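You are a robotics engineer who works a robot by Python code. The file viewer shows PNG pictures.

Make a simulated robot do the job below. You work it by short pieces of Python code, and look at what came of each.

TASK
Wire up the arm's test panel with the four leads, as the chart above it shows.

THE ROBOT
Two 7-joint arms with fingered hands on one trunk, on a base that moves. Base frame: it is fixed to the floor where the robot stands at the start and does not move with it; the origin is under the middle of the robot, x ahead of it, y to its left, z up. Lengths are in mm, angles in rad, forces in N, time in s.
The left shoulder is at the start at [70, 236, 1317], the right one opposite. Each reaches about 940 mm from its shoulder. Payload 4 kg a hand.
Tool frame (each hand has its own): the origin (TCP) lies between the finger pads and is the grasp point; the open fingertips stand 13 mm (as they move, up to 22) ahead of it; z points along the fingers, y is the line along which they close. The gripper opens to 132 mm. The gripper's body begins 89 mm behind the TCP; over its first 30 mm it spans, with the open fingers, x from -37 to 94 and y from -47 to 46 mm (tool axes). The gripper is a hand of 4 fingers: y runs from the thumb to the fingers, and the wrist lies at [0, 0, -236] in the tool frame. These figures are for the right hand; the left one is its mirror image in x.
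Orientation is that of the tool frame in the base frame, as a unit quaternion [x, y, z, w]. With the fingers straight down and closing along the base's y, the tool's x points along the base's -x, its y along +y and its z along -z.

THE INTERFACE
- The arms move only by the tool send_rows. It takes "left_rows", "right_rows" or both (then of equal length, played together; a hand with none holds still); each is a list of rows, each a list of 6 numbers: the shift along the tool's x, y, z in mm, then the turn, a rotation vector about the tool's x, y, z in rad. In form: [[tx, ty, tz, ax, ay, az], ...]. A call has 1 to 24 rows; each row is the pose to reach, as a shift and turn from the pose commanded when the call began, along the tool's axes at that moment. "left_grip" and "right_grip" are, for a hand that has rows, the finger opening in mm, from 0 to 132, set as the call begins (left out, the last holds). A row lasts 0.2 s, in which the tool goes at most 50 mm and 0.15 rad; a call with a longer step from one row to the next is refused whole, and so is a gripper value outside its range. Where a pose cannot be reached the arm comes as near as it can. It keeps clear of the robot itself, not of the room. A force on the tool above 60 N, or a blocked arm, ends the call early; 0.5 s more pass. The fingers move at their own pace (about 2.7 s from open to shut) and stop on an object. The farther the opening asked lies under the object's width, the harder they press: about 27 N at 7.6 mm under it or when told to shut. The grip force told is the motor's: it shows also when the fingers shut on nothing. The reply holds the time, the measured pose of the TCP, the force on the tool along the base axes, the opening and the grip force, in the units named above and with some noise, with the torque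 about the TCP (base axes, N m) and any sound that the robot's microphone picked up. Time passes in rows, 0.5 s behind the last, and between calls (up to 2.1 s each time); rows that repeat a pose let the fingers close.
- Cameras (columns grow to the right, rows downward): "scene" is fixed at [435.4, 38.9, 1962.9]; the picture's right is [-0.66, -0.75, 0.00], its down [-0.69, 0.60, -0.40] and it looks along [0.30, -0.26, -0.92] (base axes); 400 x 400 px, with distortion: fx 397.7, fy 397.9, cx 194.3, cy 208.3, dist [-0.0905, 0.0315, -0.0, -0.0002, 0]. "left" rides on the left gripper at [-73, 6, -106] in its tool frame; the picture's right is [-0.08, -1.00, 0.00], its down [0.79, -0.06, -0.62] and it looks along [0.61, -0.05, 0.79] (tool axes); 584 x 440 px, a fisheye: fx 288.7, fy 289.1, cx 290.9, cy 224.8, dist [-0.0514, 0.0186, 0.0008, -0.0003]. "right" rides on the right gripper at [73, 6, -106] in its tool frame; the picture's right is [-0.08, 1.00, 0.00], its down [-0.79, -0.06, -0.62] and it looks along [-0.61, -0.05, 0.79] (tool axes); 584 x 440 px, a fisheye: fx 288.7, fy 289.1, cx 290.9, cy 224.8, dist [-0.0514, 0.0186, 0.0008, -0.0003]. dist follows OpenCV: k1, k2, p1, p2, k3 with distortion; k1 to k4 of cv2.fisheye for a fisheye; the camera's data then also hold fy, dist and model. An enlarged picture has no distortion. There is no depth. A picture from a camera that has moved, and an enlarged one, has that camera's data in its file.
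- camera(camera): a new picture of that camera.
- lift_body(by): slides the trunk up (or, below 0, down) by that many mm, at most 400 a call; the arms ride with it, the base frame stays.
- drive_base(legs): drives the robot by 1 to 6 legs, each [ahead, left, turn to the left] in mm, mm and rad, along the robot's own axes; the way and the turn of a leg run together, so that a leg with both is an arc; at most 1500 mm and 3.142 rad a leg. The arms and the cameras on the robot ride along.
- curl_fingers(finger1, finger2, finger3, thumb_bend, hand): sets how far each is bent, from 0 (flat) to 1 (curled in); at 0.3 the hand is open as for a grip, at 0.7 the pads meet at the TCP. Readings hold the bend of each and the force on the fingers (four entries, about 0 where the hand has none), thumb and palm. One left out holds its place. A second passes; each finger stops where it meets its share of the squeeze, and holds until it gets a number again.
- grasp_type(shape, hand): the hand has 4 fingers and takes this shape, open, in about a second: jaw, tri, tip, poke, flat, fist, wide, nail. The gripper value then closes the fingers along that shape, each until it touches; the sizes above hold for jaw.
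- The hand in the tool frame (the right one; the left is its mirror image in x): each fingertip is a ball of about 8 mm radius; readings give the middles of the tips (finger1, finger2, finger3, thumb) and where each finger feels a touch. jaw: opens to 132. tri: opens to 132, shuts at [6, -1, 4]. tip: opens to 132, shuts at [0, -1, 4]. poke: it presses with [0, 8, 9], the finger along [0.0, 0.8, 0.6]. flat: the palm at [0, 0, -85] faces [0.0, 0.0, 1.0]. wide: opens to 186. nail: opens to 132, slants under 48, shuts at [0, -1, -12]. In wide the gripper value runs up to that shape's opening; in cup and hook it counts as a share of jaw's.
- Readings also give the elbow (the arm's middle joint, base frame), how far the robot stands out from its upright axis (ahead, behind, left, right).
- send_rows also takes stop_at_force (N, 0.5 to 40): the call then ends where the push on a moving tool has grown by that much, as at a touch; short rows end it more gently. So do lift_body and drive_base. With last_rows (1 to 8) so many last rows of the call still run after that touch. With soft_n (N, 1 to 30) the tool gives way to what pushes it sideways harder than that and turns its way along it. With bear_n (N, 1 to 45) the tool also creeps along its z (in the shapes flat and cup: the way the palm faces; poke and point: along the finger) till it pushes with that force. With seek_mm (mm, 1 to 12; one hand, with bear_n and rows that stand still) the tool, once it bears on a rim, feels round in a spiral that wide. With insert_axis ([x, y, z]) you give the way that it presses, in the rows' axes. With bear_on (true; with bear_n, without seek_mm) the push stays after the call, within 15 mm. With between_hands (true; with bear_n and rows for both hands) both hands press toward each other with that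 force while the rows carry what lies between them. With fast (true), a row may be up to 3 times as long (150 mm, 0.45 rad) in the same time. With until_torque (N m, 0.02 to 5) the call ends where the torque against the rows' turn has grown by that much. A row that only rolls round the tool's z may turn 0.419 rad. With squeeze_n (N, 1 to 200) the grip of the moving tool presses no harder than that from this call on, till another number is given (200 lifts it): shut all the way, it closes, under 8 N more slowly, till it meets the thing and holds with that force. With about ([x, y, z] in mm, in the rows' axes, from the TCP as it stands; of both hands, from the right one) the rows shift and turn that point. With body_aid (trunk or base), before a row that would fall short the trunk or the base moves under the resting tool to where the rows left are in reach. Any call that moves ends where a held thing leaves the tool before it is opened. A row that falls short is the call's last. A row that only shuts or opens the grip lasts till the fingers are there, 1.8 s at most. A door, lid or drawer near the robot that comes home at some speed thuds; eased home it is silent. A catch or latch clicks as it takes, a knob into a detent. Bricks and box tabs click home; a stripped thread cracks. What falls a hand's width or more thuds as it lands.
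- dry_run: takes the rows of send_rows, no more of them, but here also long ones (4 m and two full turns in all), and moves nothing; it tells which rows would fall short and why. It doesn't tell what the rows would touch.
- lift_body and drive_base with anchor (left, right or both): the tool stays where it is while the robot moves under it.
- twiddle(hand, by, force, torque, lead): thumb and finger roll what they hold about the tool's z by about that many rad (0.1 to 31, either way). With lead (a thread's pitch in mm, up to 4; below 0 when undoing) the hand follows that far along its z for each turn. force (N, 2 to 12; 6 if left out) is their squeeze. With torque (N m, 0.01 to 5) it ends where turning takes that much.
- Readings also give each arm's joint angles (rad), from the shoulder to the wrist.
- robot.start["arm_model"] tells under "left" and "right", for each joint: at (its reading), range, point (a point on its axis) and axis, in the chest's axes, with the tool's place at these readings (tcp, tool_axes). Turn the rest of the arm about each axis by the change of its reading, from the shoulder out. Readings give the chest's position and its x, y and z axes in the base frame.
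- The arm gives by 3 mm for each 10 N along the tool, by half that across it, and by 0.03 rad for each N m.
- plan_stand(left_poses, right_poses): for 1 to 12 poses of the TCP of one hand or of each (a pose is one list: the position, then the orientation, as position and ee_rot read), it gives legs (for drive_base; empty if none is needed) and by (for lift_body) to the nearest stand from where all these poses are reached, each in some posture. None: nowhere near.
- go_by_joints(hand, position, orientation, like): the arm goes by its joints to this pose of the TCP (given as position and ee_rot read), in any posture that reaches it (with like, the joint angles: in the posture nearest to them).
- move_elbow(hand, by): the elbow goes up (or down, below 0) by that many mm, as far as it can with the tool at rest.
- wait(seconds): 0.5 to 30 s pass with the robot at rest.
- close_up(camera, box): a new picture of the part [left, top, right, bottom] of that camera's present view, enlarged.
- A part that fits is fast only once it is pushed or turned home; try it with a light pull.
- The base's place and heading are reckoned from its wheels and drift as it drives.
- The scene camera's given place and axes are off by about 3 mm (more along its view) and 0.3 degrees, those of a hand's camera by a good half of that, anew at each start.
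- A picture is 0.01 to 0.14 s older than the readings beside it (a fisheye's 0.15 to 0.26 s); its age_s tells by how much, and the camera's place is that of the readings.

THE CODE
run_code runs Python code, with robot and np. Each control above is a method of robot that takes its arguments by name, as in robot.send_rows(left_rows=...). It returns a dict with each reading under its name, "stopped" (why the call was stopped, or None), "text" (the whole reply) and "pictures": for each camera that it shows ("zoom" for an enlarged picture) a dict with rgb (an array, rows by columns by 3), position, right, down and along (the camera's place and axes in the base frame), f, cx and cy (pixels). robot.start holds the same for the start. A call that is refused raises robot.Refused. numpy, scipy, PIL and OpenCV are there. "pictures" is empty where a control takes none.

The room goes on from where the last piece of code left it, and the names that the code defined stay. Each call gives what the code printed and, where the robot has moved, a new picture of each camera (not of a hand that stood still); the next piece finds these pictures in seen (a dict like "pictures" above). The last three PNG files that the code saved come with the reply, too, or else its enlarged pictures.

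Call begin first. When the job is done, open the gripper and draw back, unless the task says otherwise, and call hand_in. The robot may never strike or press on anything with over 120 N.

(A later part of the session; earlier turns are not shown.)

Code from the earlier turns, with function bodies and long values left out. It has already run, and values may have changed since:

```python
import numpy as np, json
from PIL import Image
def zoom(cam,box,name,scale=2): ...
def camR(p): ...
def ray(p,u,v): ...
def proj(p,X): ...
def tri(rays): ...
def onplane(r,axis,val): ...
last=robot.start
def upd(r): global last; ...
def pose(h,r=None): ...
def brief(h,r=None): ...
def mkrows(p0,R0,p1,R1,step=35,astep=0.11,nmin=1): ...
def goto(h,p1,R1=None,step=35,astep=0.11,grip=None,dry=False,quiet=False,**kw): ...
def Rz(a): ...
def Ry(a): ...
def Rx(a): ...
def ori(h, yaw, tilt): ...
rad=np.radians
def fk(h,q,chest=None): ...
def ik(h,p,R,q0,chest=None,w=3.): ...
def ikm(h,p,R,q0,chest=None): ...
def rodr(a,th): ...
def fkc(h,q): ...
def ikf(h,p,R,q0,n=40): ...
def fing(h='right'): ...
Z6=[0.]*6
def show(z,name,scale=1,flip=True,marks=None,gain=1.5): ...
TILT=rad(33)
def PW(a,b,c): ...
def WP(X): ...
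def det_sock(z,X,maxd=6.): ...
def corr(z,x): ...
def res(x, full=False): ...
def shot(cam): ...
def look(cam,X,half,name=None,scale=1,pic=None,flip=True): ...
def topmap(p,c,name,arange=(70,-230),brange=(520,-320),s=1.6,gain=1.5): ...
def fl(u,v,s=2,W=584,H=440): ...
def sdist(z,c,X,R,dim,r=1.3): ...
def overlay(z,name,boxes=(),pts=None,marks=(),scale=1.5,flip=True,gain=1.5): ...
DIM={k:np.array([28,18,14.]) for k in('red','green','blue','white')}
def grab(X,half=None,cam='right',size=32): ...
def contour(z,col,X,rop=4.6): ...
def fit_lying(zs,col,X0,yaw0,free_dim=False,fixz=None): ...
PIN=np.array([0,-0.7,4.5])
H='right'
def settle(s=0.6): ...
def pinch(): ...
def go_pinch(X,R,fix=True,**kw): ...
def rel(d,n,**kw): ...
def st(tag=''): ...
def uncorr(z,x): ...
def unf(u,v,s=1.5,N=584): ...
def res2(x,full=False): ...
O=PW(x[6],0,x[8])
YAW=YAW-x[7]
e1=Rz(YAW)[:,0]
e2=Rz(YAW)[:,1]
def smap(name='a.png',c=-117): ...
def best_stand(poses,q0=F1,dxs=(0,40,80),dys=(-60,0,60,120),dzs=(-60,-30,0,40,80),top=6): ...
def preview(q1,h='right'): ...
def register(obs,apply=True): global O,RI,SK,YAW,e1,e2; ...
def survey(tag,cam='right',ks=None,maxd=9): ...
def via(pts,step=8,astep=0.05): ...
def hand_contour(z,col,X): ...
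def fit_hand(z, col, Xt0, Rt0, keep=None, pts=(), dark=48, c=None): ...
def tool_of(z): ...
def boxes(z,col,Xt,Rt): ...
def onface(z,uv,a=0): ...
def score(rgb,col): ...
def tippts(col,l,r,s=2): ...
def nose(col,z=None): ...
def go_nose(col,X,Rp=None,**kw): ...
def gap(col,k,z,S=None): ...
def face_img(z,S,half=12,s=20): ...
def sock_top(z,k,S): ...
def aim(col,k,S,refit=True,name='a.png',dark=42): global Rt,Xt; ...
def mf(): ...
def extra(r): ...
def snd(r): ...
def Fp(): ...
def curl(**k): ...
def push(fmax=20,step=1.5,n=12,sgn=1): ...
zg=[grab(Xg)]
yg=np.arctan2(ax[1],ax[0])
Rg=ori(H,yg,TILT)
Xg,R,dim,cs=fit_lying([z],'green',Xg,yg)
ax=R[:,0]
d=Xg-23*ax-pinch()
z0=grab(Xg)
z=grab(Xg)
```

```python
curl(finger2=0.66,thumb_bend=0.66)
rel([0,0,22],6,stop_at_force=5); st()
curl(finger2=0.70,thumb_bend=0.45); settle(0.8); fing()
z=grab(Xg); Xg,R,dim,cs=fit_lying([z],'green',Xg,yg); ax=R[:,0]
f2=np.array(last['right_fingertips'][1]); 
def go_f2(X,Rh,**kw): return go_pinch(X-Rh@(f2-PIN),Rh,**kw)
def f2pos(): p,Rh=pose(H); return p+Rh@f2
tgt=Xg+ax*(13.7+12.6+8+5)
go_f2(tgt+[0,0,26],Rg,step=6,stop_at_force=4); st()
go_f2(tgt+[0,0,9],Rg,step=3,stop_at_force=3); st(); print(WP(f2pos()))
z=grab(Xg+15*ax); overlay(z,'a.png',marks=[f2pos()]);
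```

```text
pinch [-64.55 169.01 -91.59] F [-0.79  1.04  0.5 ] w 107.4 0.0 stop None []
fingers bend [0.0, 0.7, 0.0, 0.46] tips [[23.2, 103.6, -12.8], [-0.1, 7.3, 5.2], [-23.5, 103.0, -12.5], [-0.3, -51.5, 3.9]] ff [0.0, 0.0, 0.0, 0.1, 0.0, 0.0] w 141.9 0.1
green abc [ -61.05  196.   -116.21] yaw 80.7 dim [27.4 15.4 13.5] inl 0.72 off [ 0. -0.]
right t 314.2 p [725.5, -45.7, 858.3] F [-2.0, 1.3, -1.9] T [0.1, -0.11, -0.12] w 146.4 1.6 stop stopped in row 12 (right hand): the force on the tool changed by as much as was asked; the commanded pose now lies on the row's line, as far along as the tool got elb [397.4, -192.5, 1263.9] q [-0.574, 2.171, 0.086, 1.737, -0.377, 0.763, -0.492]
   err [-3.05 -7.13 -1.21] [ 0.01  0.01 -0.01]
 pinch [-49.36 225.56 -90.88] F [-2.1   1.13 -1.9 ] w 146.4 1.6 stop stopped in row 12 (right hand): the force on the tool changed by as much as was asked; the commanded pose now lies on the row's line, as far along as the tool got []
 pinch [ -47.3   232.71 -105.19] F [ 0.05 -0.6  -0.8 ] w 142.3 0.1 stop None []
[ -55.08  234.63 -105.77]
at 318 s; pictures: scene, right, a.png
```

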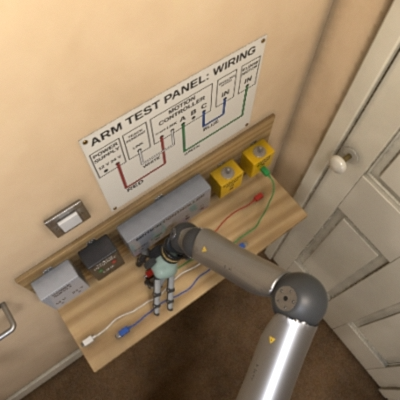

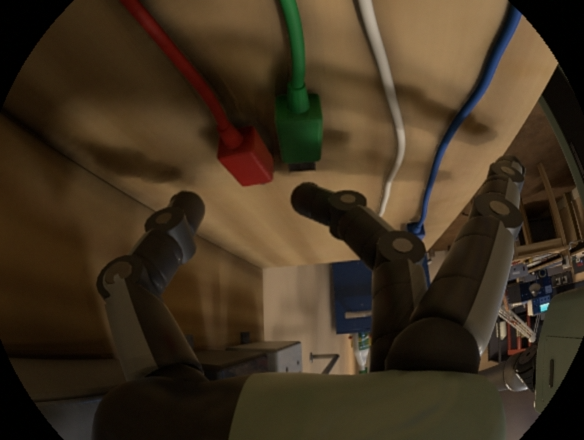

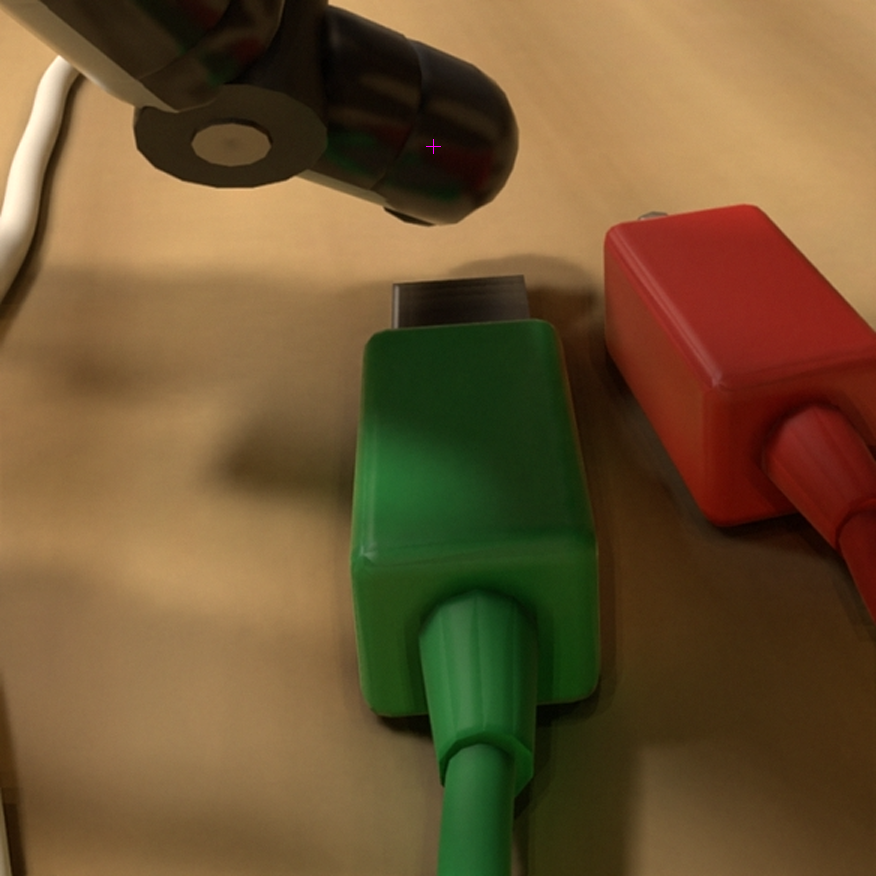

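```python
Xg,R,dim,cs=fit_lying([z],'green',Xg,yg); ax=R[:,0]; print(R.T@(f2pos()-Xg))
d=Xg+ax*37-f2pos(); d[2]=O[2]-112.5-f2pos()[2]; rel(d,8,stop_at_force=3); st(); print(R.T@(f2pos()-Xg))
rel(-20*ax,14,stop_at_force=3); st()
z=grab(Xg-12*ax); Xg,R,dim,cs=fit_lying([z],'green',Xg-17*ax,yg); ax=R[:,0]; print(R.T@(f2pos()-Xg))
overlay(z,'a.png',[(Xg,R,dim)],marks=[f2pos()]);
```

```text
green abc [ -60.56  195.85 -116.16] yaw 81.0 dim [27.4 15.4 13.5] inl 0.81 off [-0.  0.]
[39.26  0.6  10.41]
 pinch [ -46.74  230.67 -111.99] F [-0.4  -1.24 -0.6 ] w 142.3 0.2 stop None []
[37.2  -0.21  3.61]
 pinch [ -49.49  210.48 -113.19] F [0.09 1.31 0.8 ] w 142.3 0.4 stop None []
green abc [ -63.17  177.69 -116.22] yaw 80.5 dim [27.4 15.4 13.5] inl 0.81 off [-0. -0.]
[35.12 -0.32  2.47]
at 323 s; pictures: scene, right, a.png
```

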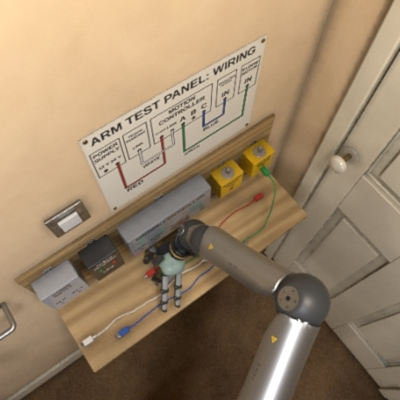

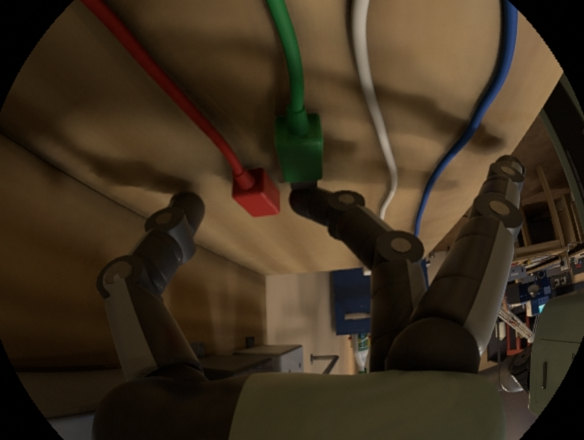

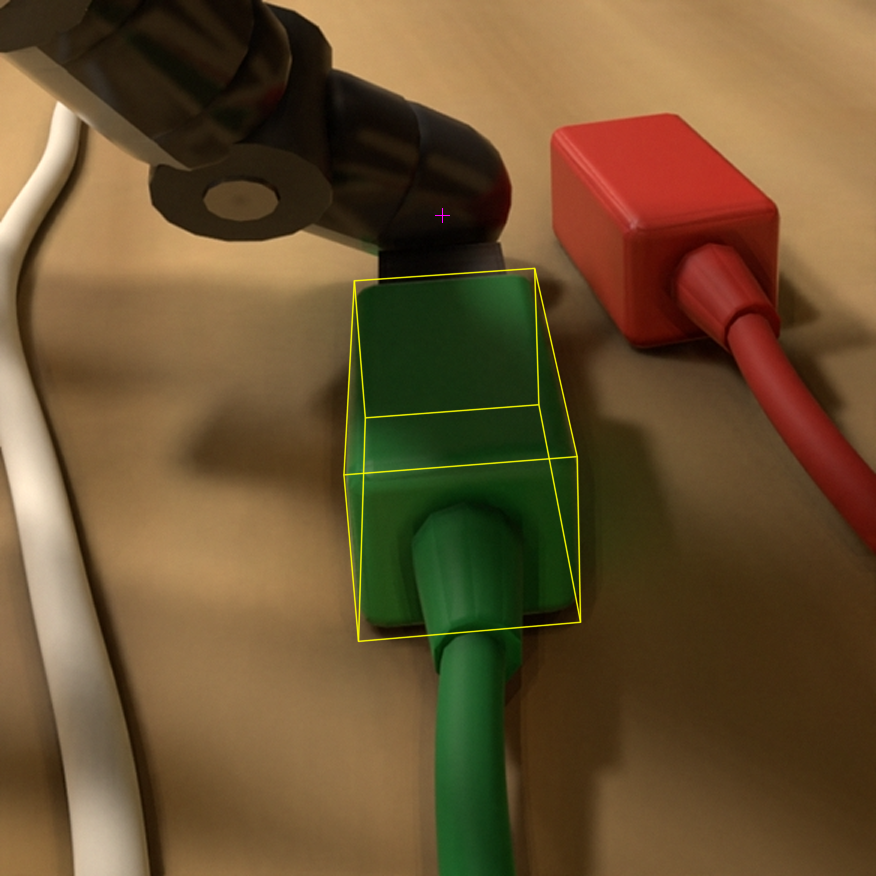

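```python
rel(-14*ax-1.5*e1,10,stop_at_force=3); st()
rel(3*ax-3*e1+[0,0,8],3,stop_at_force=3)
rel(-10*e1+[0,0,10],4,stop_at_force=3); st()
curl(finger2=0.63,thumb_bend=0.63); settle(0.8); fing()
Xg=Xg-14*ax
go_pinch(Xg-5.5*ax+[0,0,22],Rg,step=6,stop_at_force=3); st()
z=grab(Xg); Xg,R,dim,cs=fit_lying([z],'green',Xg,yg); ax=R[:,0]; print('pinch in plug',R.T@(pinch()-Xg))
overlay(z,'a.png',[(Xg,R,dim)],marks=[pinch()]);
```

```text
pinch [ -53.02  198.55 -112.29] F [ 0.45 -0.56 -0.4 ] w 142.3 0.4 stop None []
 pinch [-65.86 202.29 -94.09] F [ 0.42 -0.17 -0.1 ] w 142.3 0.0 stop None []
fingers bend [0.0, 0.63, 0.0, 0.63] tips [[23.2, 103.6, -12.8], [-0.4, 20.3, 4.2], [-23.5, 103.0, -12.5], [0.0, -21.1, 4.2]] ff [0.0, 0.0, 0.0, 0.0, 0.1, 0.0] w 113.0 0.1
 pinch [-66.5  158.82 -93.58] F [ 0.02 -0.3   0.3 ] w 113.0 0.0 stop None []
green abc [ -64.01  164.08 -117.67] yaw 83.7 dim [27.4 15.4 13.5] inl 0.81 off [-0. -0.]
pinch in plug [-5.4   1.92 23.89]
at 333 s; pictures: scene, right, a.png
```

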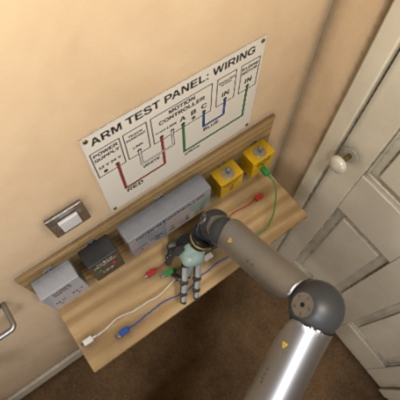

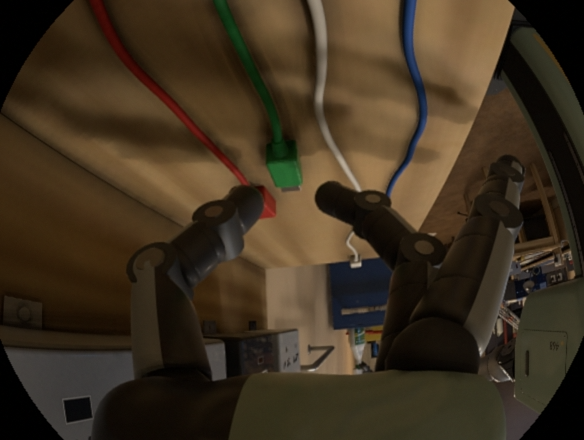

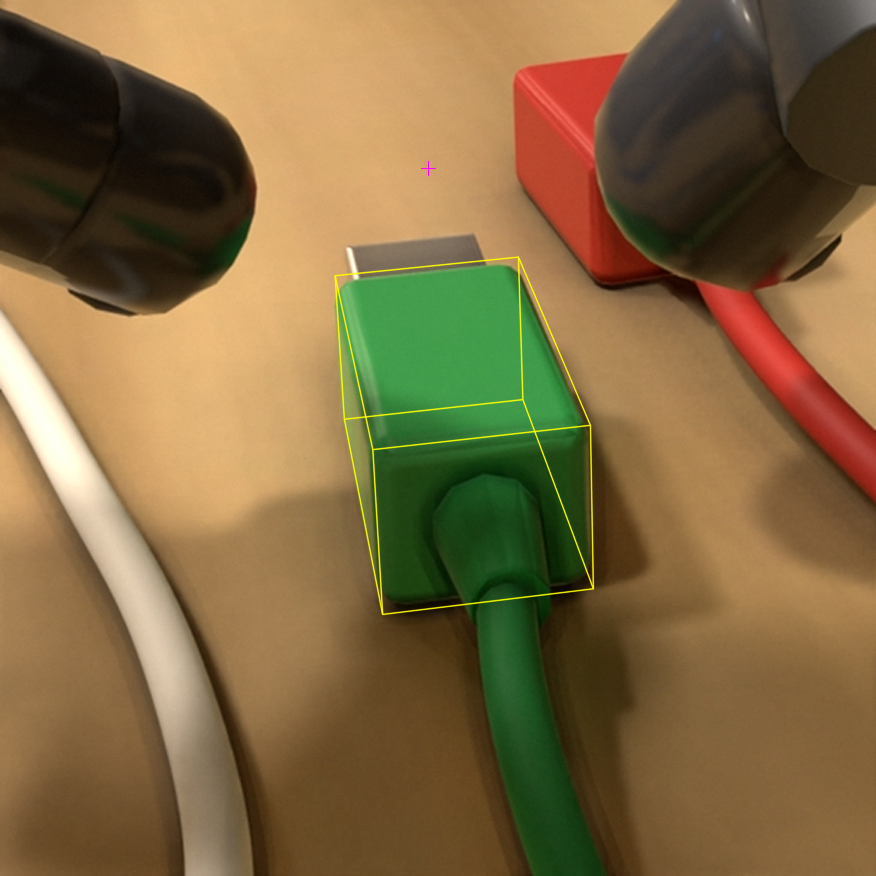

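```python
TILT=rad(39); RI=ori(H,YAW,TILT); RT0=ori(H,0,TILT).T
def straddle(col,X,yaw,back=5.8,fit=None):
    fit=fit or (lambda z,X,yaw: fit_lying([z],col,X,yaw)[:2])
    Rg=ori(H,yaw,TILT); ax=Rz(yaw)[:,0]
    go_pinch(X-back*ax+[0,0,12],Rg,step=5,astep=0.04,stop_at_force=3); st()
    if last['stopped']: return X,Rz(yaw)
    z=grab(X); X,R=fit(z,X,yaw); ax=R[:,0]; print('pinch in plug',R.T@(pinch()-X))
    d=X-back*ax-pinch(); d[2]=-4; rel(d,4,stop_at_force=3)
    r=rel([0,0,-7],14,stop_at_force=2.5); st('touch'); settle(); print(last.get('right_touch'),Fp())
    z=grab(X); X,R=fit(z,X,yaw); print('pinch in plug',R.T@(pinch()-X))
    overlay(z,'a.png',[(X,R,DIM[col])],marks=[pinch()])
    return X,R
yg=np.arctan2(ax[1],ax[0])
Xg,R=straddle('green',Xg,yg)
```

```text
pinch [ -65.16  157.48 -106.4 ] F [ 0.19  0.12 -0.4 ] w 113.0 0.0 stop None []
green abc [ -64.19  165.72 -118.6 ] yaw 84.4 dim [27.4 15.4 13.5] inl 0.94 off [ 0. -0.]
pinch in plug [-8.28  0.06 12.2 ]
touch pinch [ -63.49  160.42 -113.9 ] F [ 0.75 -0.54  0.9 ] w 112.9 0.6 stop stopped in row 11 (right hand): the force on the tool changed by as much as was asked; the commanded pose now lies on the row's line, as far along as the tool got []
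[None, None, None, [5.8, -24.1, 14.3]] [-0.27  0.14  0.88]
green abc [ -65.04  164.32 -117.81] yaw 83.8 dim [27.4 15.4 13.5] inl 0.87 off [0. 0.]
pinch in plug [-3.17 -2.15  3.1 ]
at 342 s; pictures: scene, right, a.png
```

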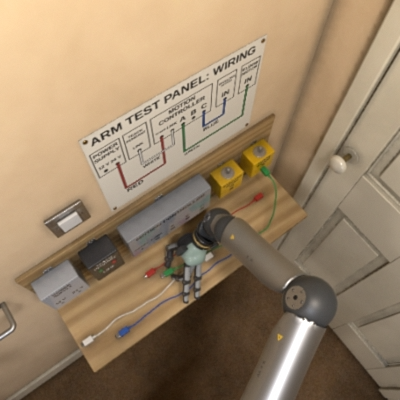

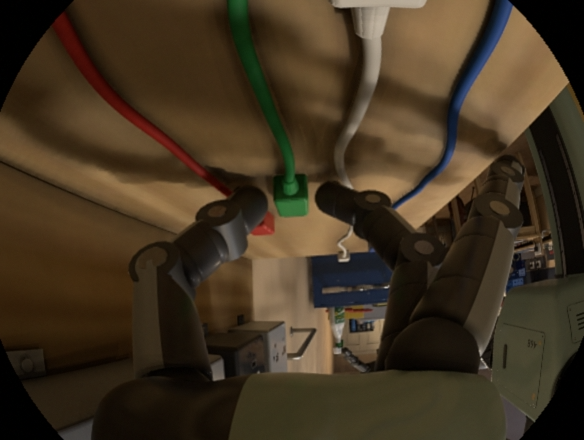

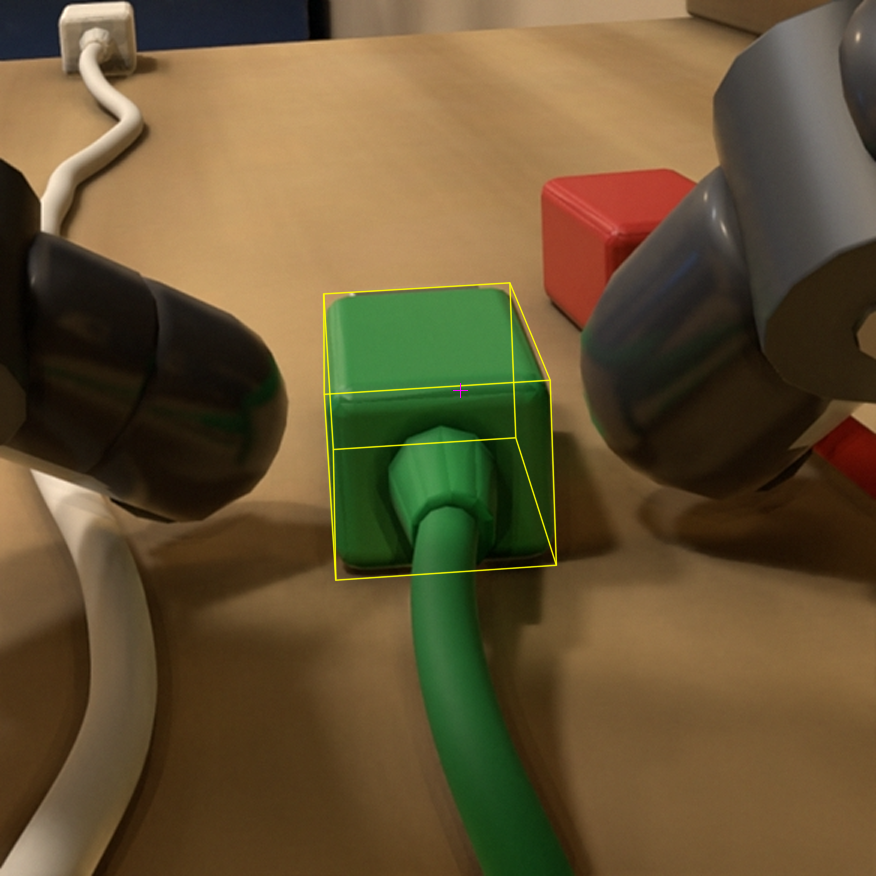

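```python
def inplug(z,X,R):
    p,Rh=tool_of(z); return R.T@(p+Rh@PIN-X)
rel(-1.5*R[:,0],2)
def close_lift(col,up=12):
    curl(finger2=0.665,thumb_bend=0.66); fing()
    curl(finger2=0.85,thumb_bend=0.85); settle(0.5); fing(); st(); z0=grab(pinch()+8*pose(H)[1]@RT0[:,0],size=26)
    rel([0,0,up],6); z=grab(pinch()+8*pose(H)[1]@RT0[:,0],size=26); st('lift'); fing(); print(last.get('right_touch'))
    return z
z=close_lift('green')
XT0=PIN+RT0@np.array([5.7,0,-4.])
Xt,Rt,c=fit_hand(z,'green',XT0,RT0,dark=42)
overlay(z,'a.png',boxes(z,'green',Xt,Rt),c,scale=2);
```

```text
fingers bend [0.0, 0.71, 0.0, 0.58] tips [[23.2, 103.6, -12.8], [-0.1, 7.5, 3.0], [-23.5, 103.0, -12.5], [-0.2, -22.9, 0.5]] ff [0.0, 2.1, 0.0, 0.0, 2.2, 0.0] w 114.0 2.7
fingers bend [0.0, 0.72, 0.0, 0.64] tips [[23.2, 103.6, -12.8], [-0.1, 5.8, 1.7], [-23.5, 103.0, -12.5], [-0.8, -25.4, 6.7]] ff [0.0, 6.3, 0.0, 0.1, 9.3, 0.0] w 116.4 7.5
 pinch [ -63.07  158.05 -113.09] F [ 1.02 -1.42  2.2 ] w 116.4 7.5 stop None []
lift pinch [ -63.83  158.39 -100.8 ] F [ 0.4   0.03 -0.5 ] w 116.4 6.7 stop None []
fingers bend [0.0, 0.72, 0.0, 0.64] tips [[23.2, 103.6, -12.8], [-0.1, 5.8, 1.7], [-23.5, 103.0, -12.5], [0.3, -23.7, 6.2]] ff [0.1, 6.6, 0.0, 0.0, 6.5, 0.1] w 116.4 6.7
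[None, [0.1, -0.7, 4.9], None, [0.5, -18.8, 2.8]]
in hand: d [-2.87 -6.    0.51] roll/pitch/yaw [14.92  1.18 14.14] inl 0.78 101
at 348 s; pictures: scene, right, a.png
```

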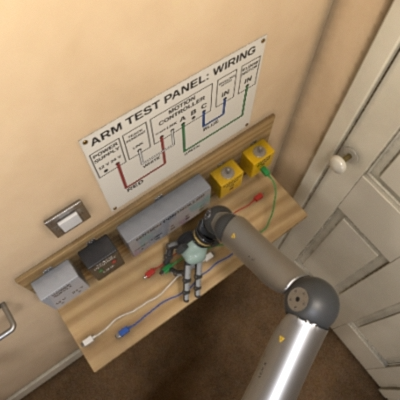

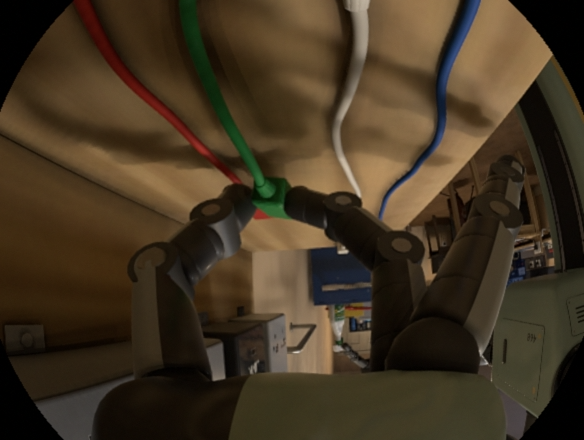

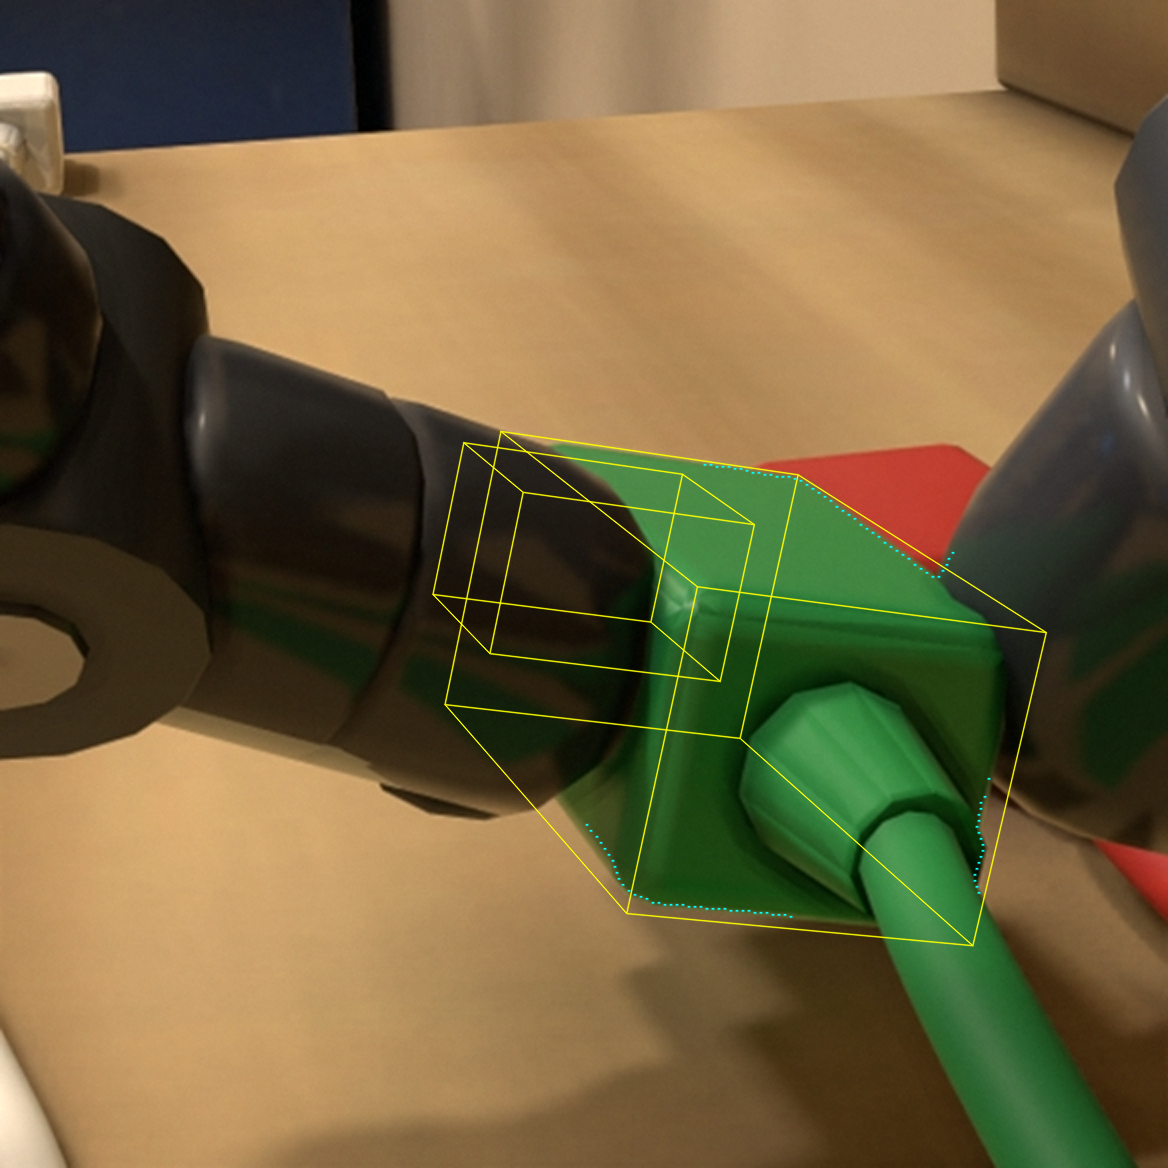

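```python
Rh=ori(H,YAW+rad(73),TILT)
p,Rn=pose(H); Xc=p+Rn@Xt; off=Rh@(Xt-PIN)
go_pinch(PW(-65,162,-107)-off,Rh,step=3,astep=0.03); st()
r=rel([0,0,-12],20,stop_at_force=2.0); st('touch')
curl(finger2=0.62,thumb_bend=0.60); fing()
rel([0,0,24],6,stop_at_force=3); st()
r=upd(robot.send_rows(right_rows=[Z6]*2,right_grip=24)); fing()
z=grab(Xg); Xg,R,dim,cs=fit_lying([z],'green',PW(-65,163,-118),YAW+rad(86)); print(inplug(z,Xg,R))
overlay(z,'a.png',[(Xg,R,dim)],marks=[pinch()]);
```

```text
pinch [ -72.95  159.35 -104.9 ] F [0.09 0.11 0.1 ] w 116.4 7.0 stop None []
touch pinch [ -70.62  159.05 -112.5 ] F [ 0.11 -1.3   0.9 ] w 115.8 7.6 stop stopped in row 16 (right hand): the force on the tool changed by as much as was asked; the commanded pose now lies on the row's line, as far along as the tool got []
fingers bend [0.0, 0.62, 0.0, 0.6] tips [[23.2, 103.6, -12.8], [0.1, 21.5, 5.4], [-23.5, 103.0, -12.5], [-0.1, -26.7, 4.6]] ff [0.0, 0.0, 0.1, 0.0, 0.0, 0.0] w 118.7 0.0
 pinch [-71.17 159.69 -87.71] F [-0.23  0.38  0.1 ] w 118.3 0.1 stop None []
tip bend [0.01, 0.63, 0.01, 0.62] tips [[22.7, 102.5, -12.2], [-0.3, 18.8, 5.1], [-22.4, 101.3, -12.3], [0.2, -21.6, 3.2]] ff [0.1, 0.0, 0.0, 0.0, 0.0, 0.0] w 25.5 0.0
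green abc [ -65.14  162.46 -117.36] yaw 81.9 dim [27.4 15.4 13.5] inl 0.95 off [-0.  0.]
[-4.6   7.06 30.45]
at 359 s; pictures: scene, right, a.png
```

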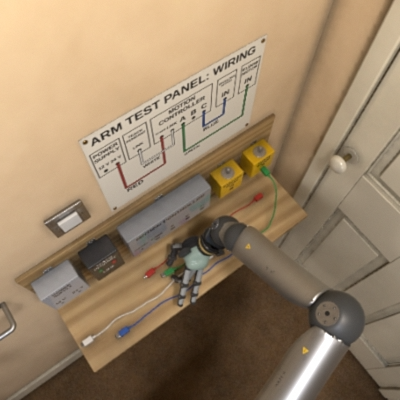

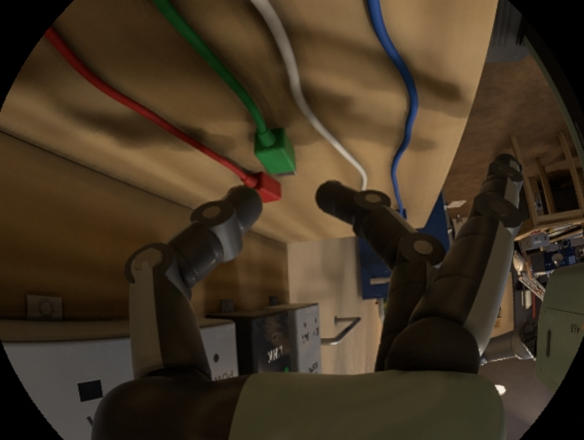

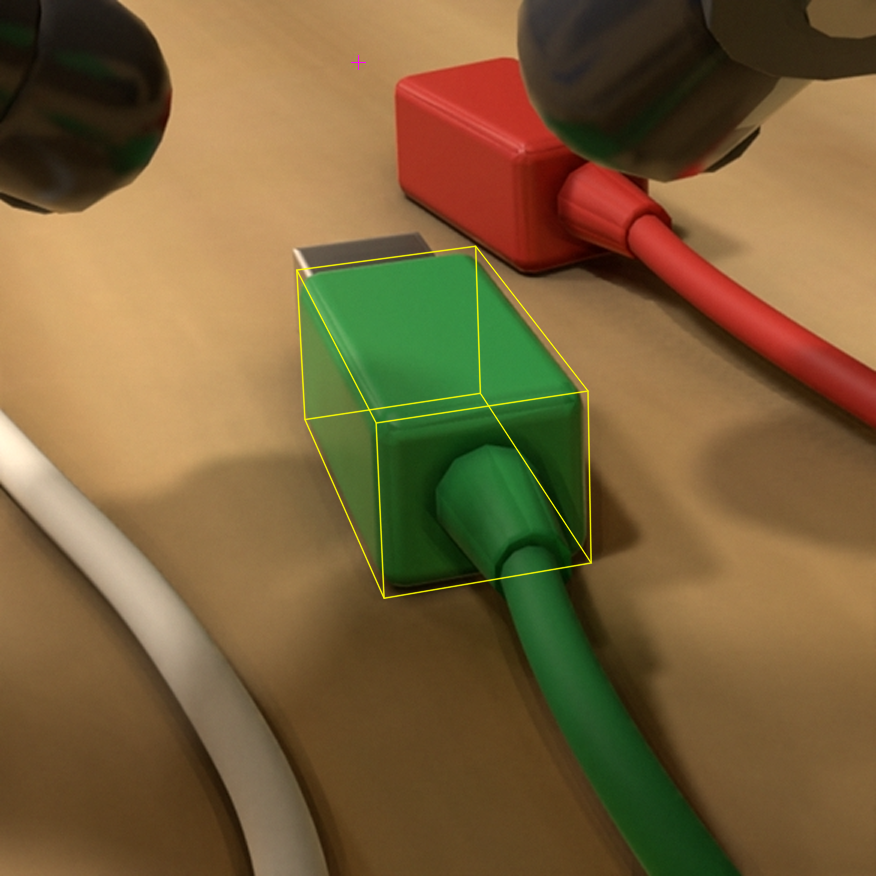

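```python
def straddle(col,X,yaw,back=5.8,fit=None):
    fit=fit or (lambda z,X,yaw: fit_lying([z],col,X,yaw)[:2])
    Rg=ori(H,yaw,TILT); ax=Rz(yaw)[:,0]
    go_pinch(X-back*ax+[0,0,12],Rg,step=5,astep=0.04,stop_at_force=3); st()
    if last['stopped']: return X,Rz(yaw)
    z=grab(X); X,R=fit(z,X,yaw); q=inplug(z,X,R); print('pinch in plug',q)
    d=R@np.array([-back-q[0],-q[1],-4]); rel(d,4,stop_at_force=3)
    r=rel([0,0,-7],14,stop_at_force=2.5); st('touch'); settle(); print(last.get('right_touch'),Fp())
    z=grab(X); X,R=fit(z,X,yaw); print('pinch in plug',inplug(z,X,R))
    overlay(z,'a.png',[(X,R,DIM[col])],marks=[pinch()])
    return X,R
def grip(g,n=2,**k): r=upd(robot.send_rows(right_rows=[Z6]*n,right_grip=g,**k)); fing(); return r
yg=YAW+rad(82)
Xg,R=straddle('green',Xg,yg)
```

```text
pinch [ -67.15  157.06 -104.41] F [0.77 0.36 0.4 ] w 25.0 0.2 stop None []
green abc [ -63.43  162.95 -117.72] yaw 82.3 dim [27.4 15.4 13.5] inl 0.94 off [-0. -0.]
pinch in plug [-6.16  2.02 15.  ]
touch pinch [ -63.7   156.73 -113.82] F [-0.3  -0.02  1.9 ] w 23.1 0.0 stop stopped in row 14 (right hand): the force on the tool changed by as much as was asked; the commanded pose now lies on the row's line, as far along as the tool got []
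[None, None, None, [6.5, -23.8, 14.7]] [ 0.1  -0.77  2.54]
green abc [ -63.35  163.46 -117.79] yaw 82.8 dim [27.4 15.4 13.5] inl 0.95 off [0. 0.]
pinch in plug [-6.5  -0.34  4.9 ]
at 368 s; pictures: scene, right, a.png
```

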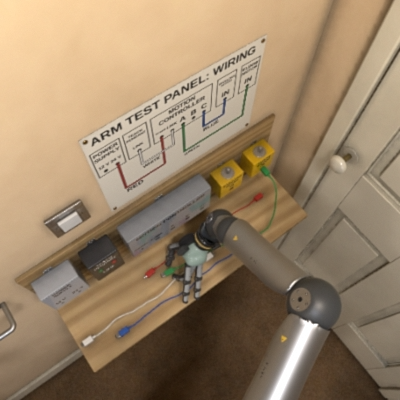

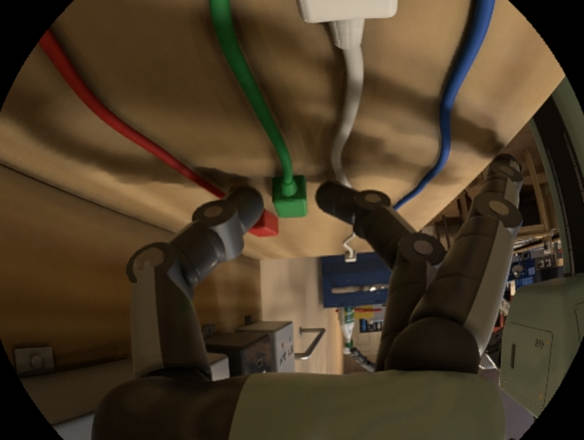

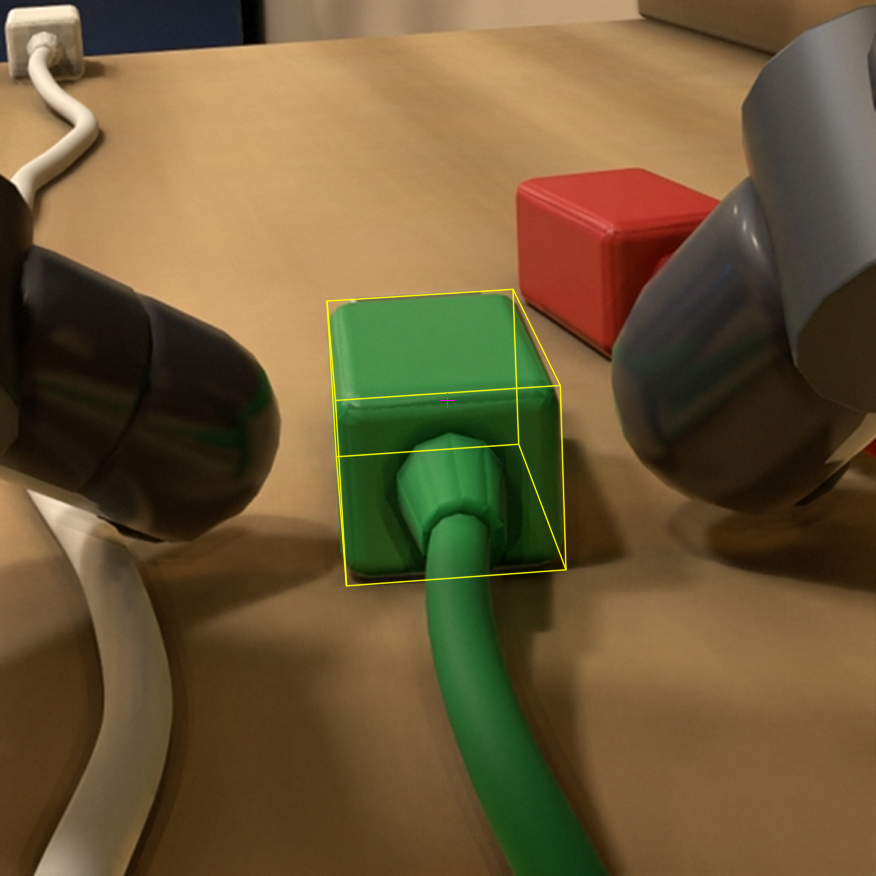

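```python
grip(17); grip(11); settle(1); fing(); print(last.get('right_touch'),Fp())
z=grab(Xg,size=26)
Xt,Rt,c=fit_hand(z,'green',XT0,RT0,dark=42)
overlay(z,'a.png',boxes(z,'green',Xt,Rt),c,scale=1.5);
```

```text
tip bend [0.08, 0.68, 0.16, 0.65] tips [[23.0, 95.3, -6.3], [-0.6, 12.9, 2.7], [-23.1, 86.2, 0.5], [0.8, -15.5, 3.2]] ff [3.0, 1.5, 0.0, 0.0, 1.4, 0.1] w 16.2 2.7
tip bend [0.13, 0.69, 0.14, 0.66] tips [[23.0, 91.7, -5.2], [0.0, 11.1, 4.1], [-22.7, 89.6, -0.5], [-0.3, -13.8, 3.1]] ff [3.9, 7.4, 0.0, 0.0, 7.5, 0.0] w 12.5 8.0
tip bend [0.13, 0.69, 0.14, 0.66] tips [[23.0, 91.7, -5.2], [0.0, 11.1, 4.1], [-22.7, 89.6, -0.5], [0.1, -15.4, 3.1]] ff [4.1, 4.1, 0.1, 0.0, 4.2, 0.0] w 12.4 5.7
[[26.5, 92.4, -0.2], [0.1, 5.3, 4.2], None, [0.1, -10.6, 3.7]] [-1.15 -0.16  3.85]
in hand: d [ 0.12 -2.73 -0.59] roll/pitch/yaw [-2.2   2.41 -0.1 ] inl 0.9 61
at 372 s; pictures: scene, right, a.png
```

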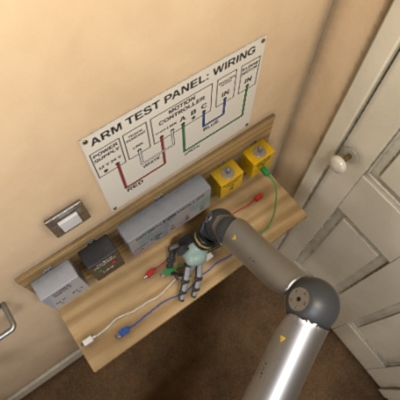

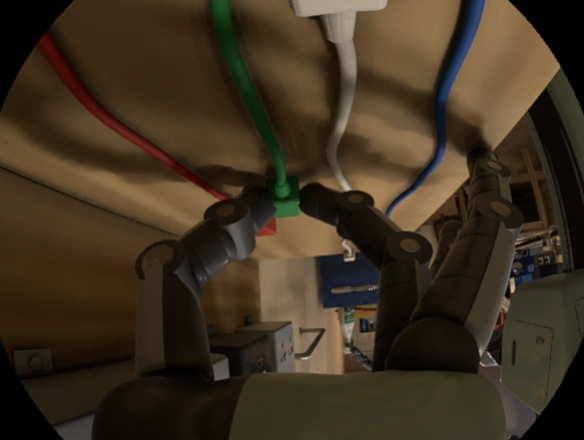

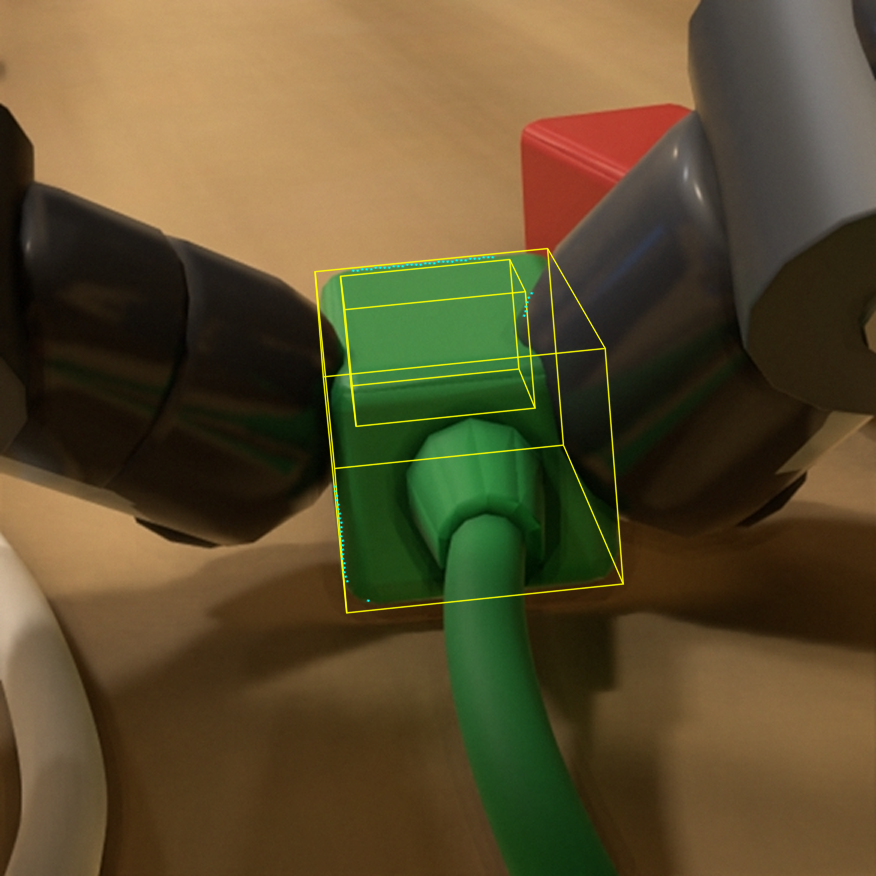

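```python
curl(finger1=0,finger3=0); fing(); 
curl(finger2=0.72,thumb_bend=0.69); settle(0.5); fing(); print(Fp())
rel([0,0,10],6); z=grab(pinch()+8*pose(H)[1]@RT0[:,0],size=26); st('lift'); fing(); print(last.get('right_touch'))
Xt,Rt,c=fit_hand(z,'green',XT0,RT0,dark=36)
overlay(z,'a.png',boxes(z,'green',Xt,Rt),c,scale=1.5);
```

```text
fingers bend [0.01, 0.68, 0.0, 0.66] tips [[23.2, 102.7, -12.6], [-0.5, 11.6, 3.8], [-22.7, 103.3, -12.9], [0.1, -15.4, 3.1]] ff [0.0, 2.2, 0.0, 0.1, 3.0, 0.0] w 106.5 2.7
fingers bend [0.01, 0.64, 0.0, 0.7] tips [[23.2, 102.7, -12.6], [-0.1, 16.2, 7.2], [-22.7, 103.3, -12.9], [0.6, -7.0, 3.4]] ff [0.0, 9.6, 0.1, 0.1, 11.5, 0.0] w 98.8 10.8
[ 1.48 -0.26  3.84]
lift pinch [ -64.22  155.69 -104.01] F [ 1.07  0.39 -0.1 ] w 98.0 9.4 stop None []
fingers bend [0.01, 0.63, 0.0, 0.7] tips [[23.2, 102.7, -12.6], [-0.5, 17.7, 8.4], [-22.7, 103.3, -12.9], [0.6, -7.0, 3.4]] ff [0.0, 9.4, 0.0, 0.0, 9.4, 0.1] w 98.0 9.4
[None, [0.7, 13.2, 6.6], None, [0.1, -3.0, 3.6]]
in hand: d [-0.12  2.58 -1.61] roll/pitch/yaw [-15.26   3.79  -7.29] inl 0.75 69
at 377 s; pictures: scene, right, a.png
```

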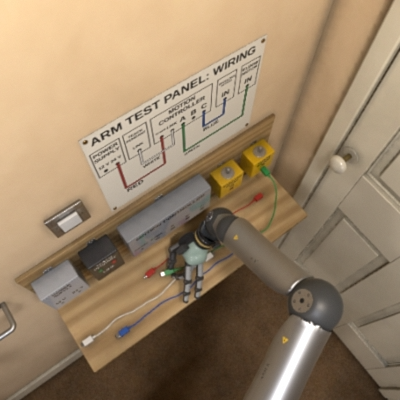

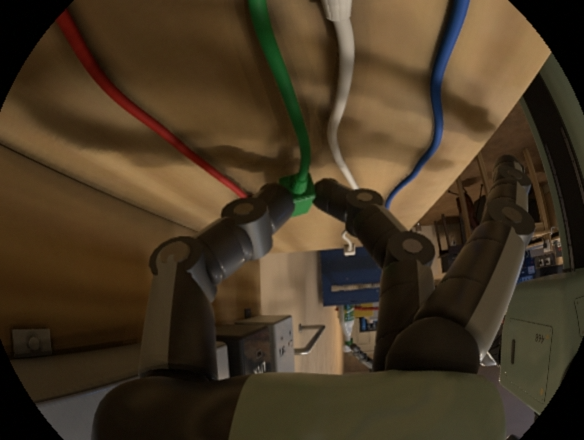

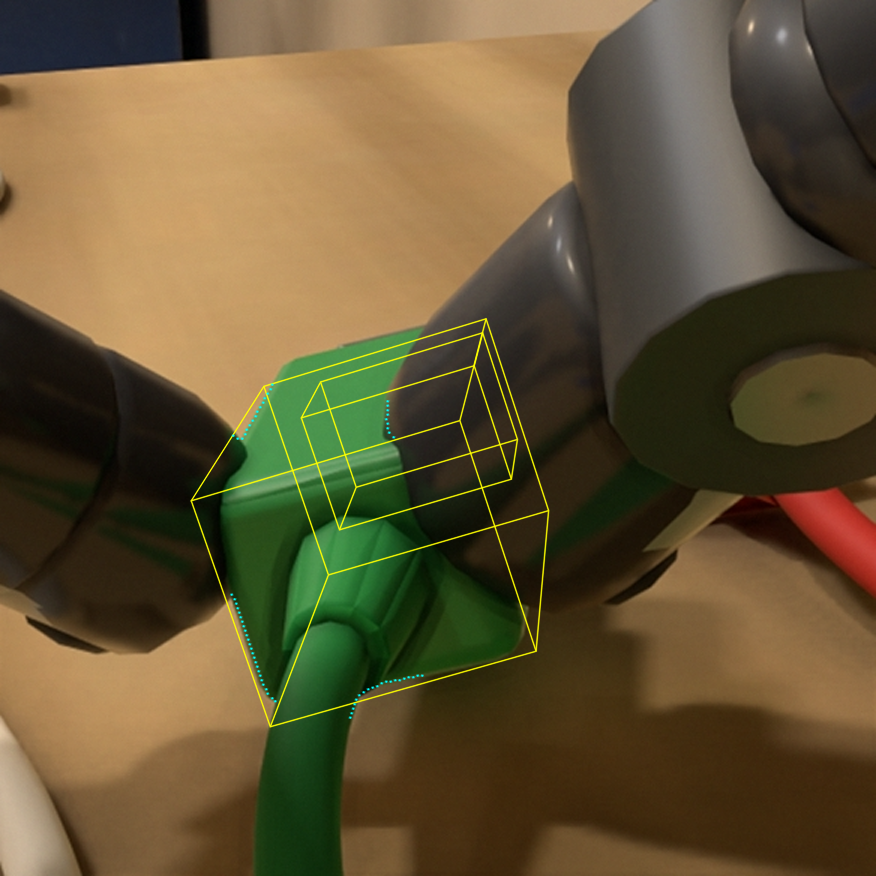

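```python
rel(2.5*e1+2*e2+[0,0,-5],4)
r=rel([0,0,-9],16,stop_at_force=2.0); st('touch')
curl(finger2=0.60,thumb_bend=0.62); fing()
rel([0,0,24],6,stop_at_force=3); st()
grip(24)
z=grab(Xg); Xg,R,dim,cs=fit_lying([z],'green',PW(-65,163,-118),YAW+rad(78)); print(inplug(z,Xg,R))
overlay(z,'b.png',[(Xg,R,dim)],marks=[pinch()]);
```

```text
touch pinch [ -62.12  158.27 -111.41] F [-0.06 -0.51  1.  ] w 98.0 9.6 stop stopped in row 7 (right hand): the force on the tool changed by as much as was asked; the commanded pose now lies on the row's line, as far along as the tool got []
fingers bend [0.0, 0.6, 0.0, 0.62] tips [[23.3, 104.0, -13.7], [0.5, 23.6, 6.6], [-22.7, 103.3, -12.9], [0.1, -23.6, 3.1]] ff [0.0, 0.0, 0.0, 0.0, 0.0, 0.0] w 115.4 0.1
 pinch [-61.9  159.2  -88.51] F [-0.03 -0.91 -0.4 ] w 115.0 0.1 stop None []
tip bend [0.01, 0.63, 0.0, 0.63] tips [[22.5, 103.2, -12.9], [-0.4, 20.6, 4.9], [-23.1, 102.9, -11.6], [0.1, -21.1, 3.1]] ff [0.1, 0.0, 0.0, 0.0, 0.0, 0.1] w 24.4 0.1
green abc [ -60.29  166.45 -117.88] yaw 76.8 dim [27.4 15.4 13.5] inl 0.94 off [-0.  0.]
[-7.2  -0.59 30.51]
at 384 s; pictures: scene, right, b.png
```

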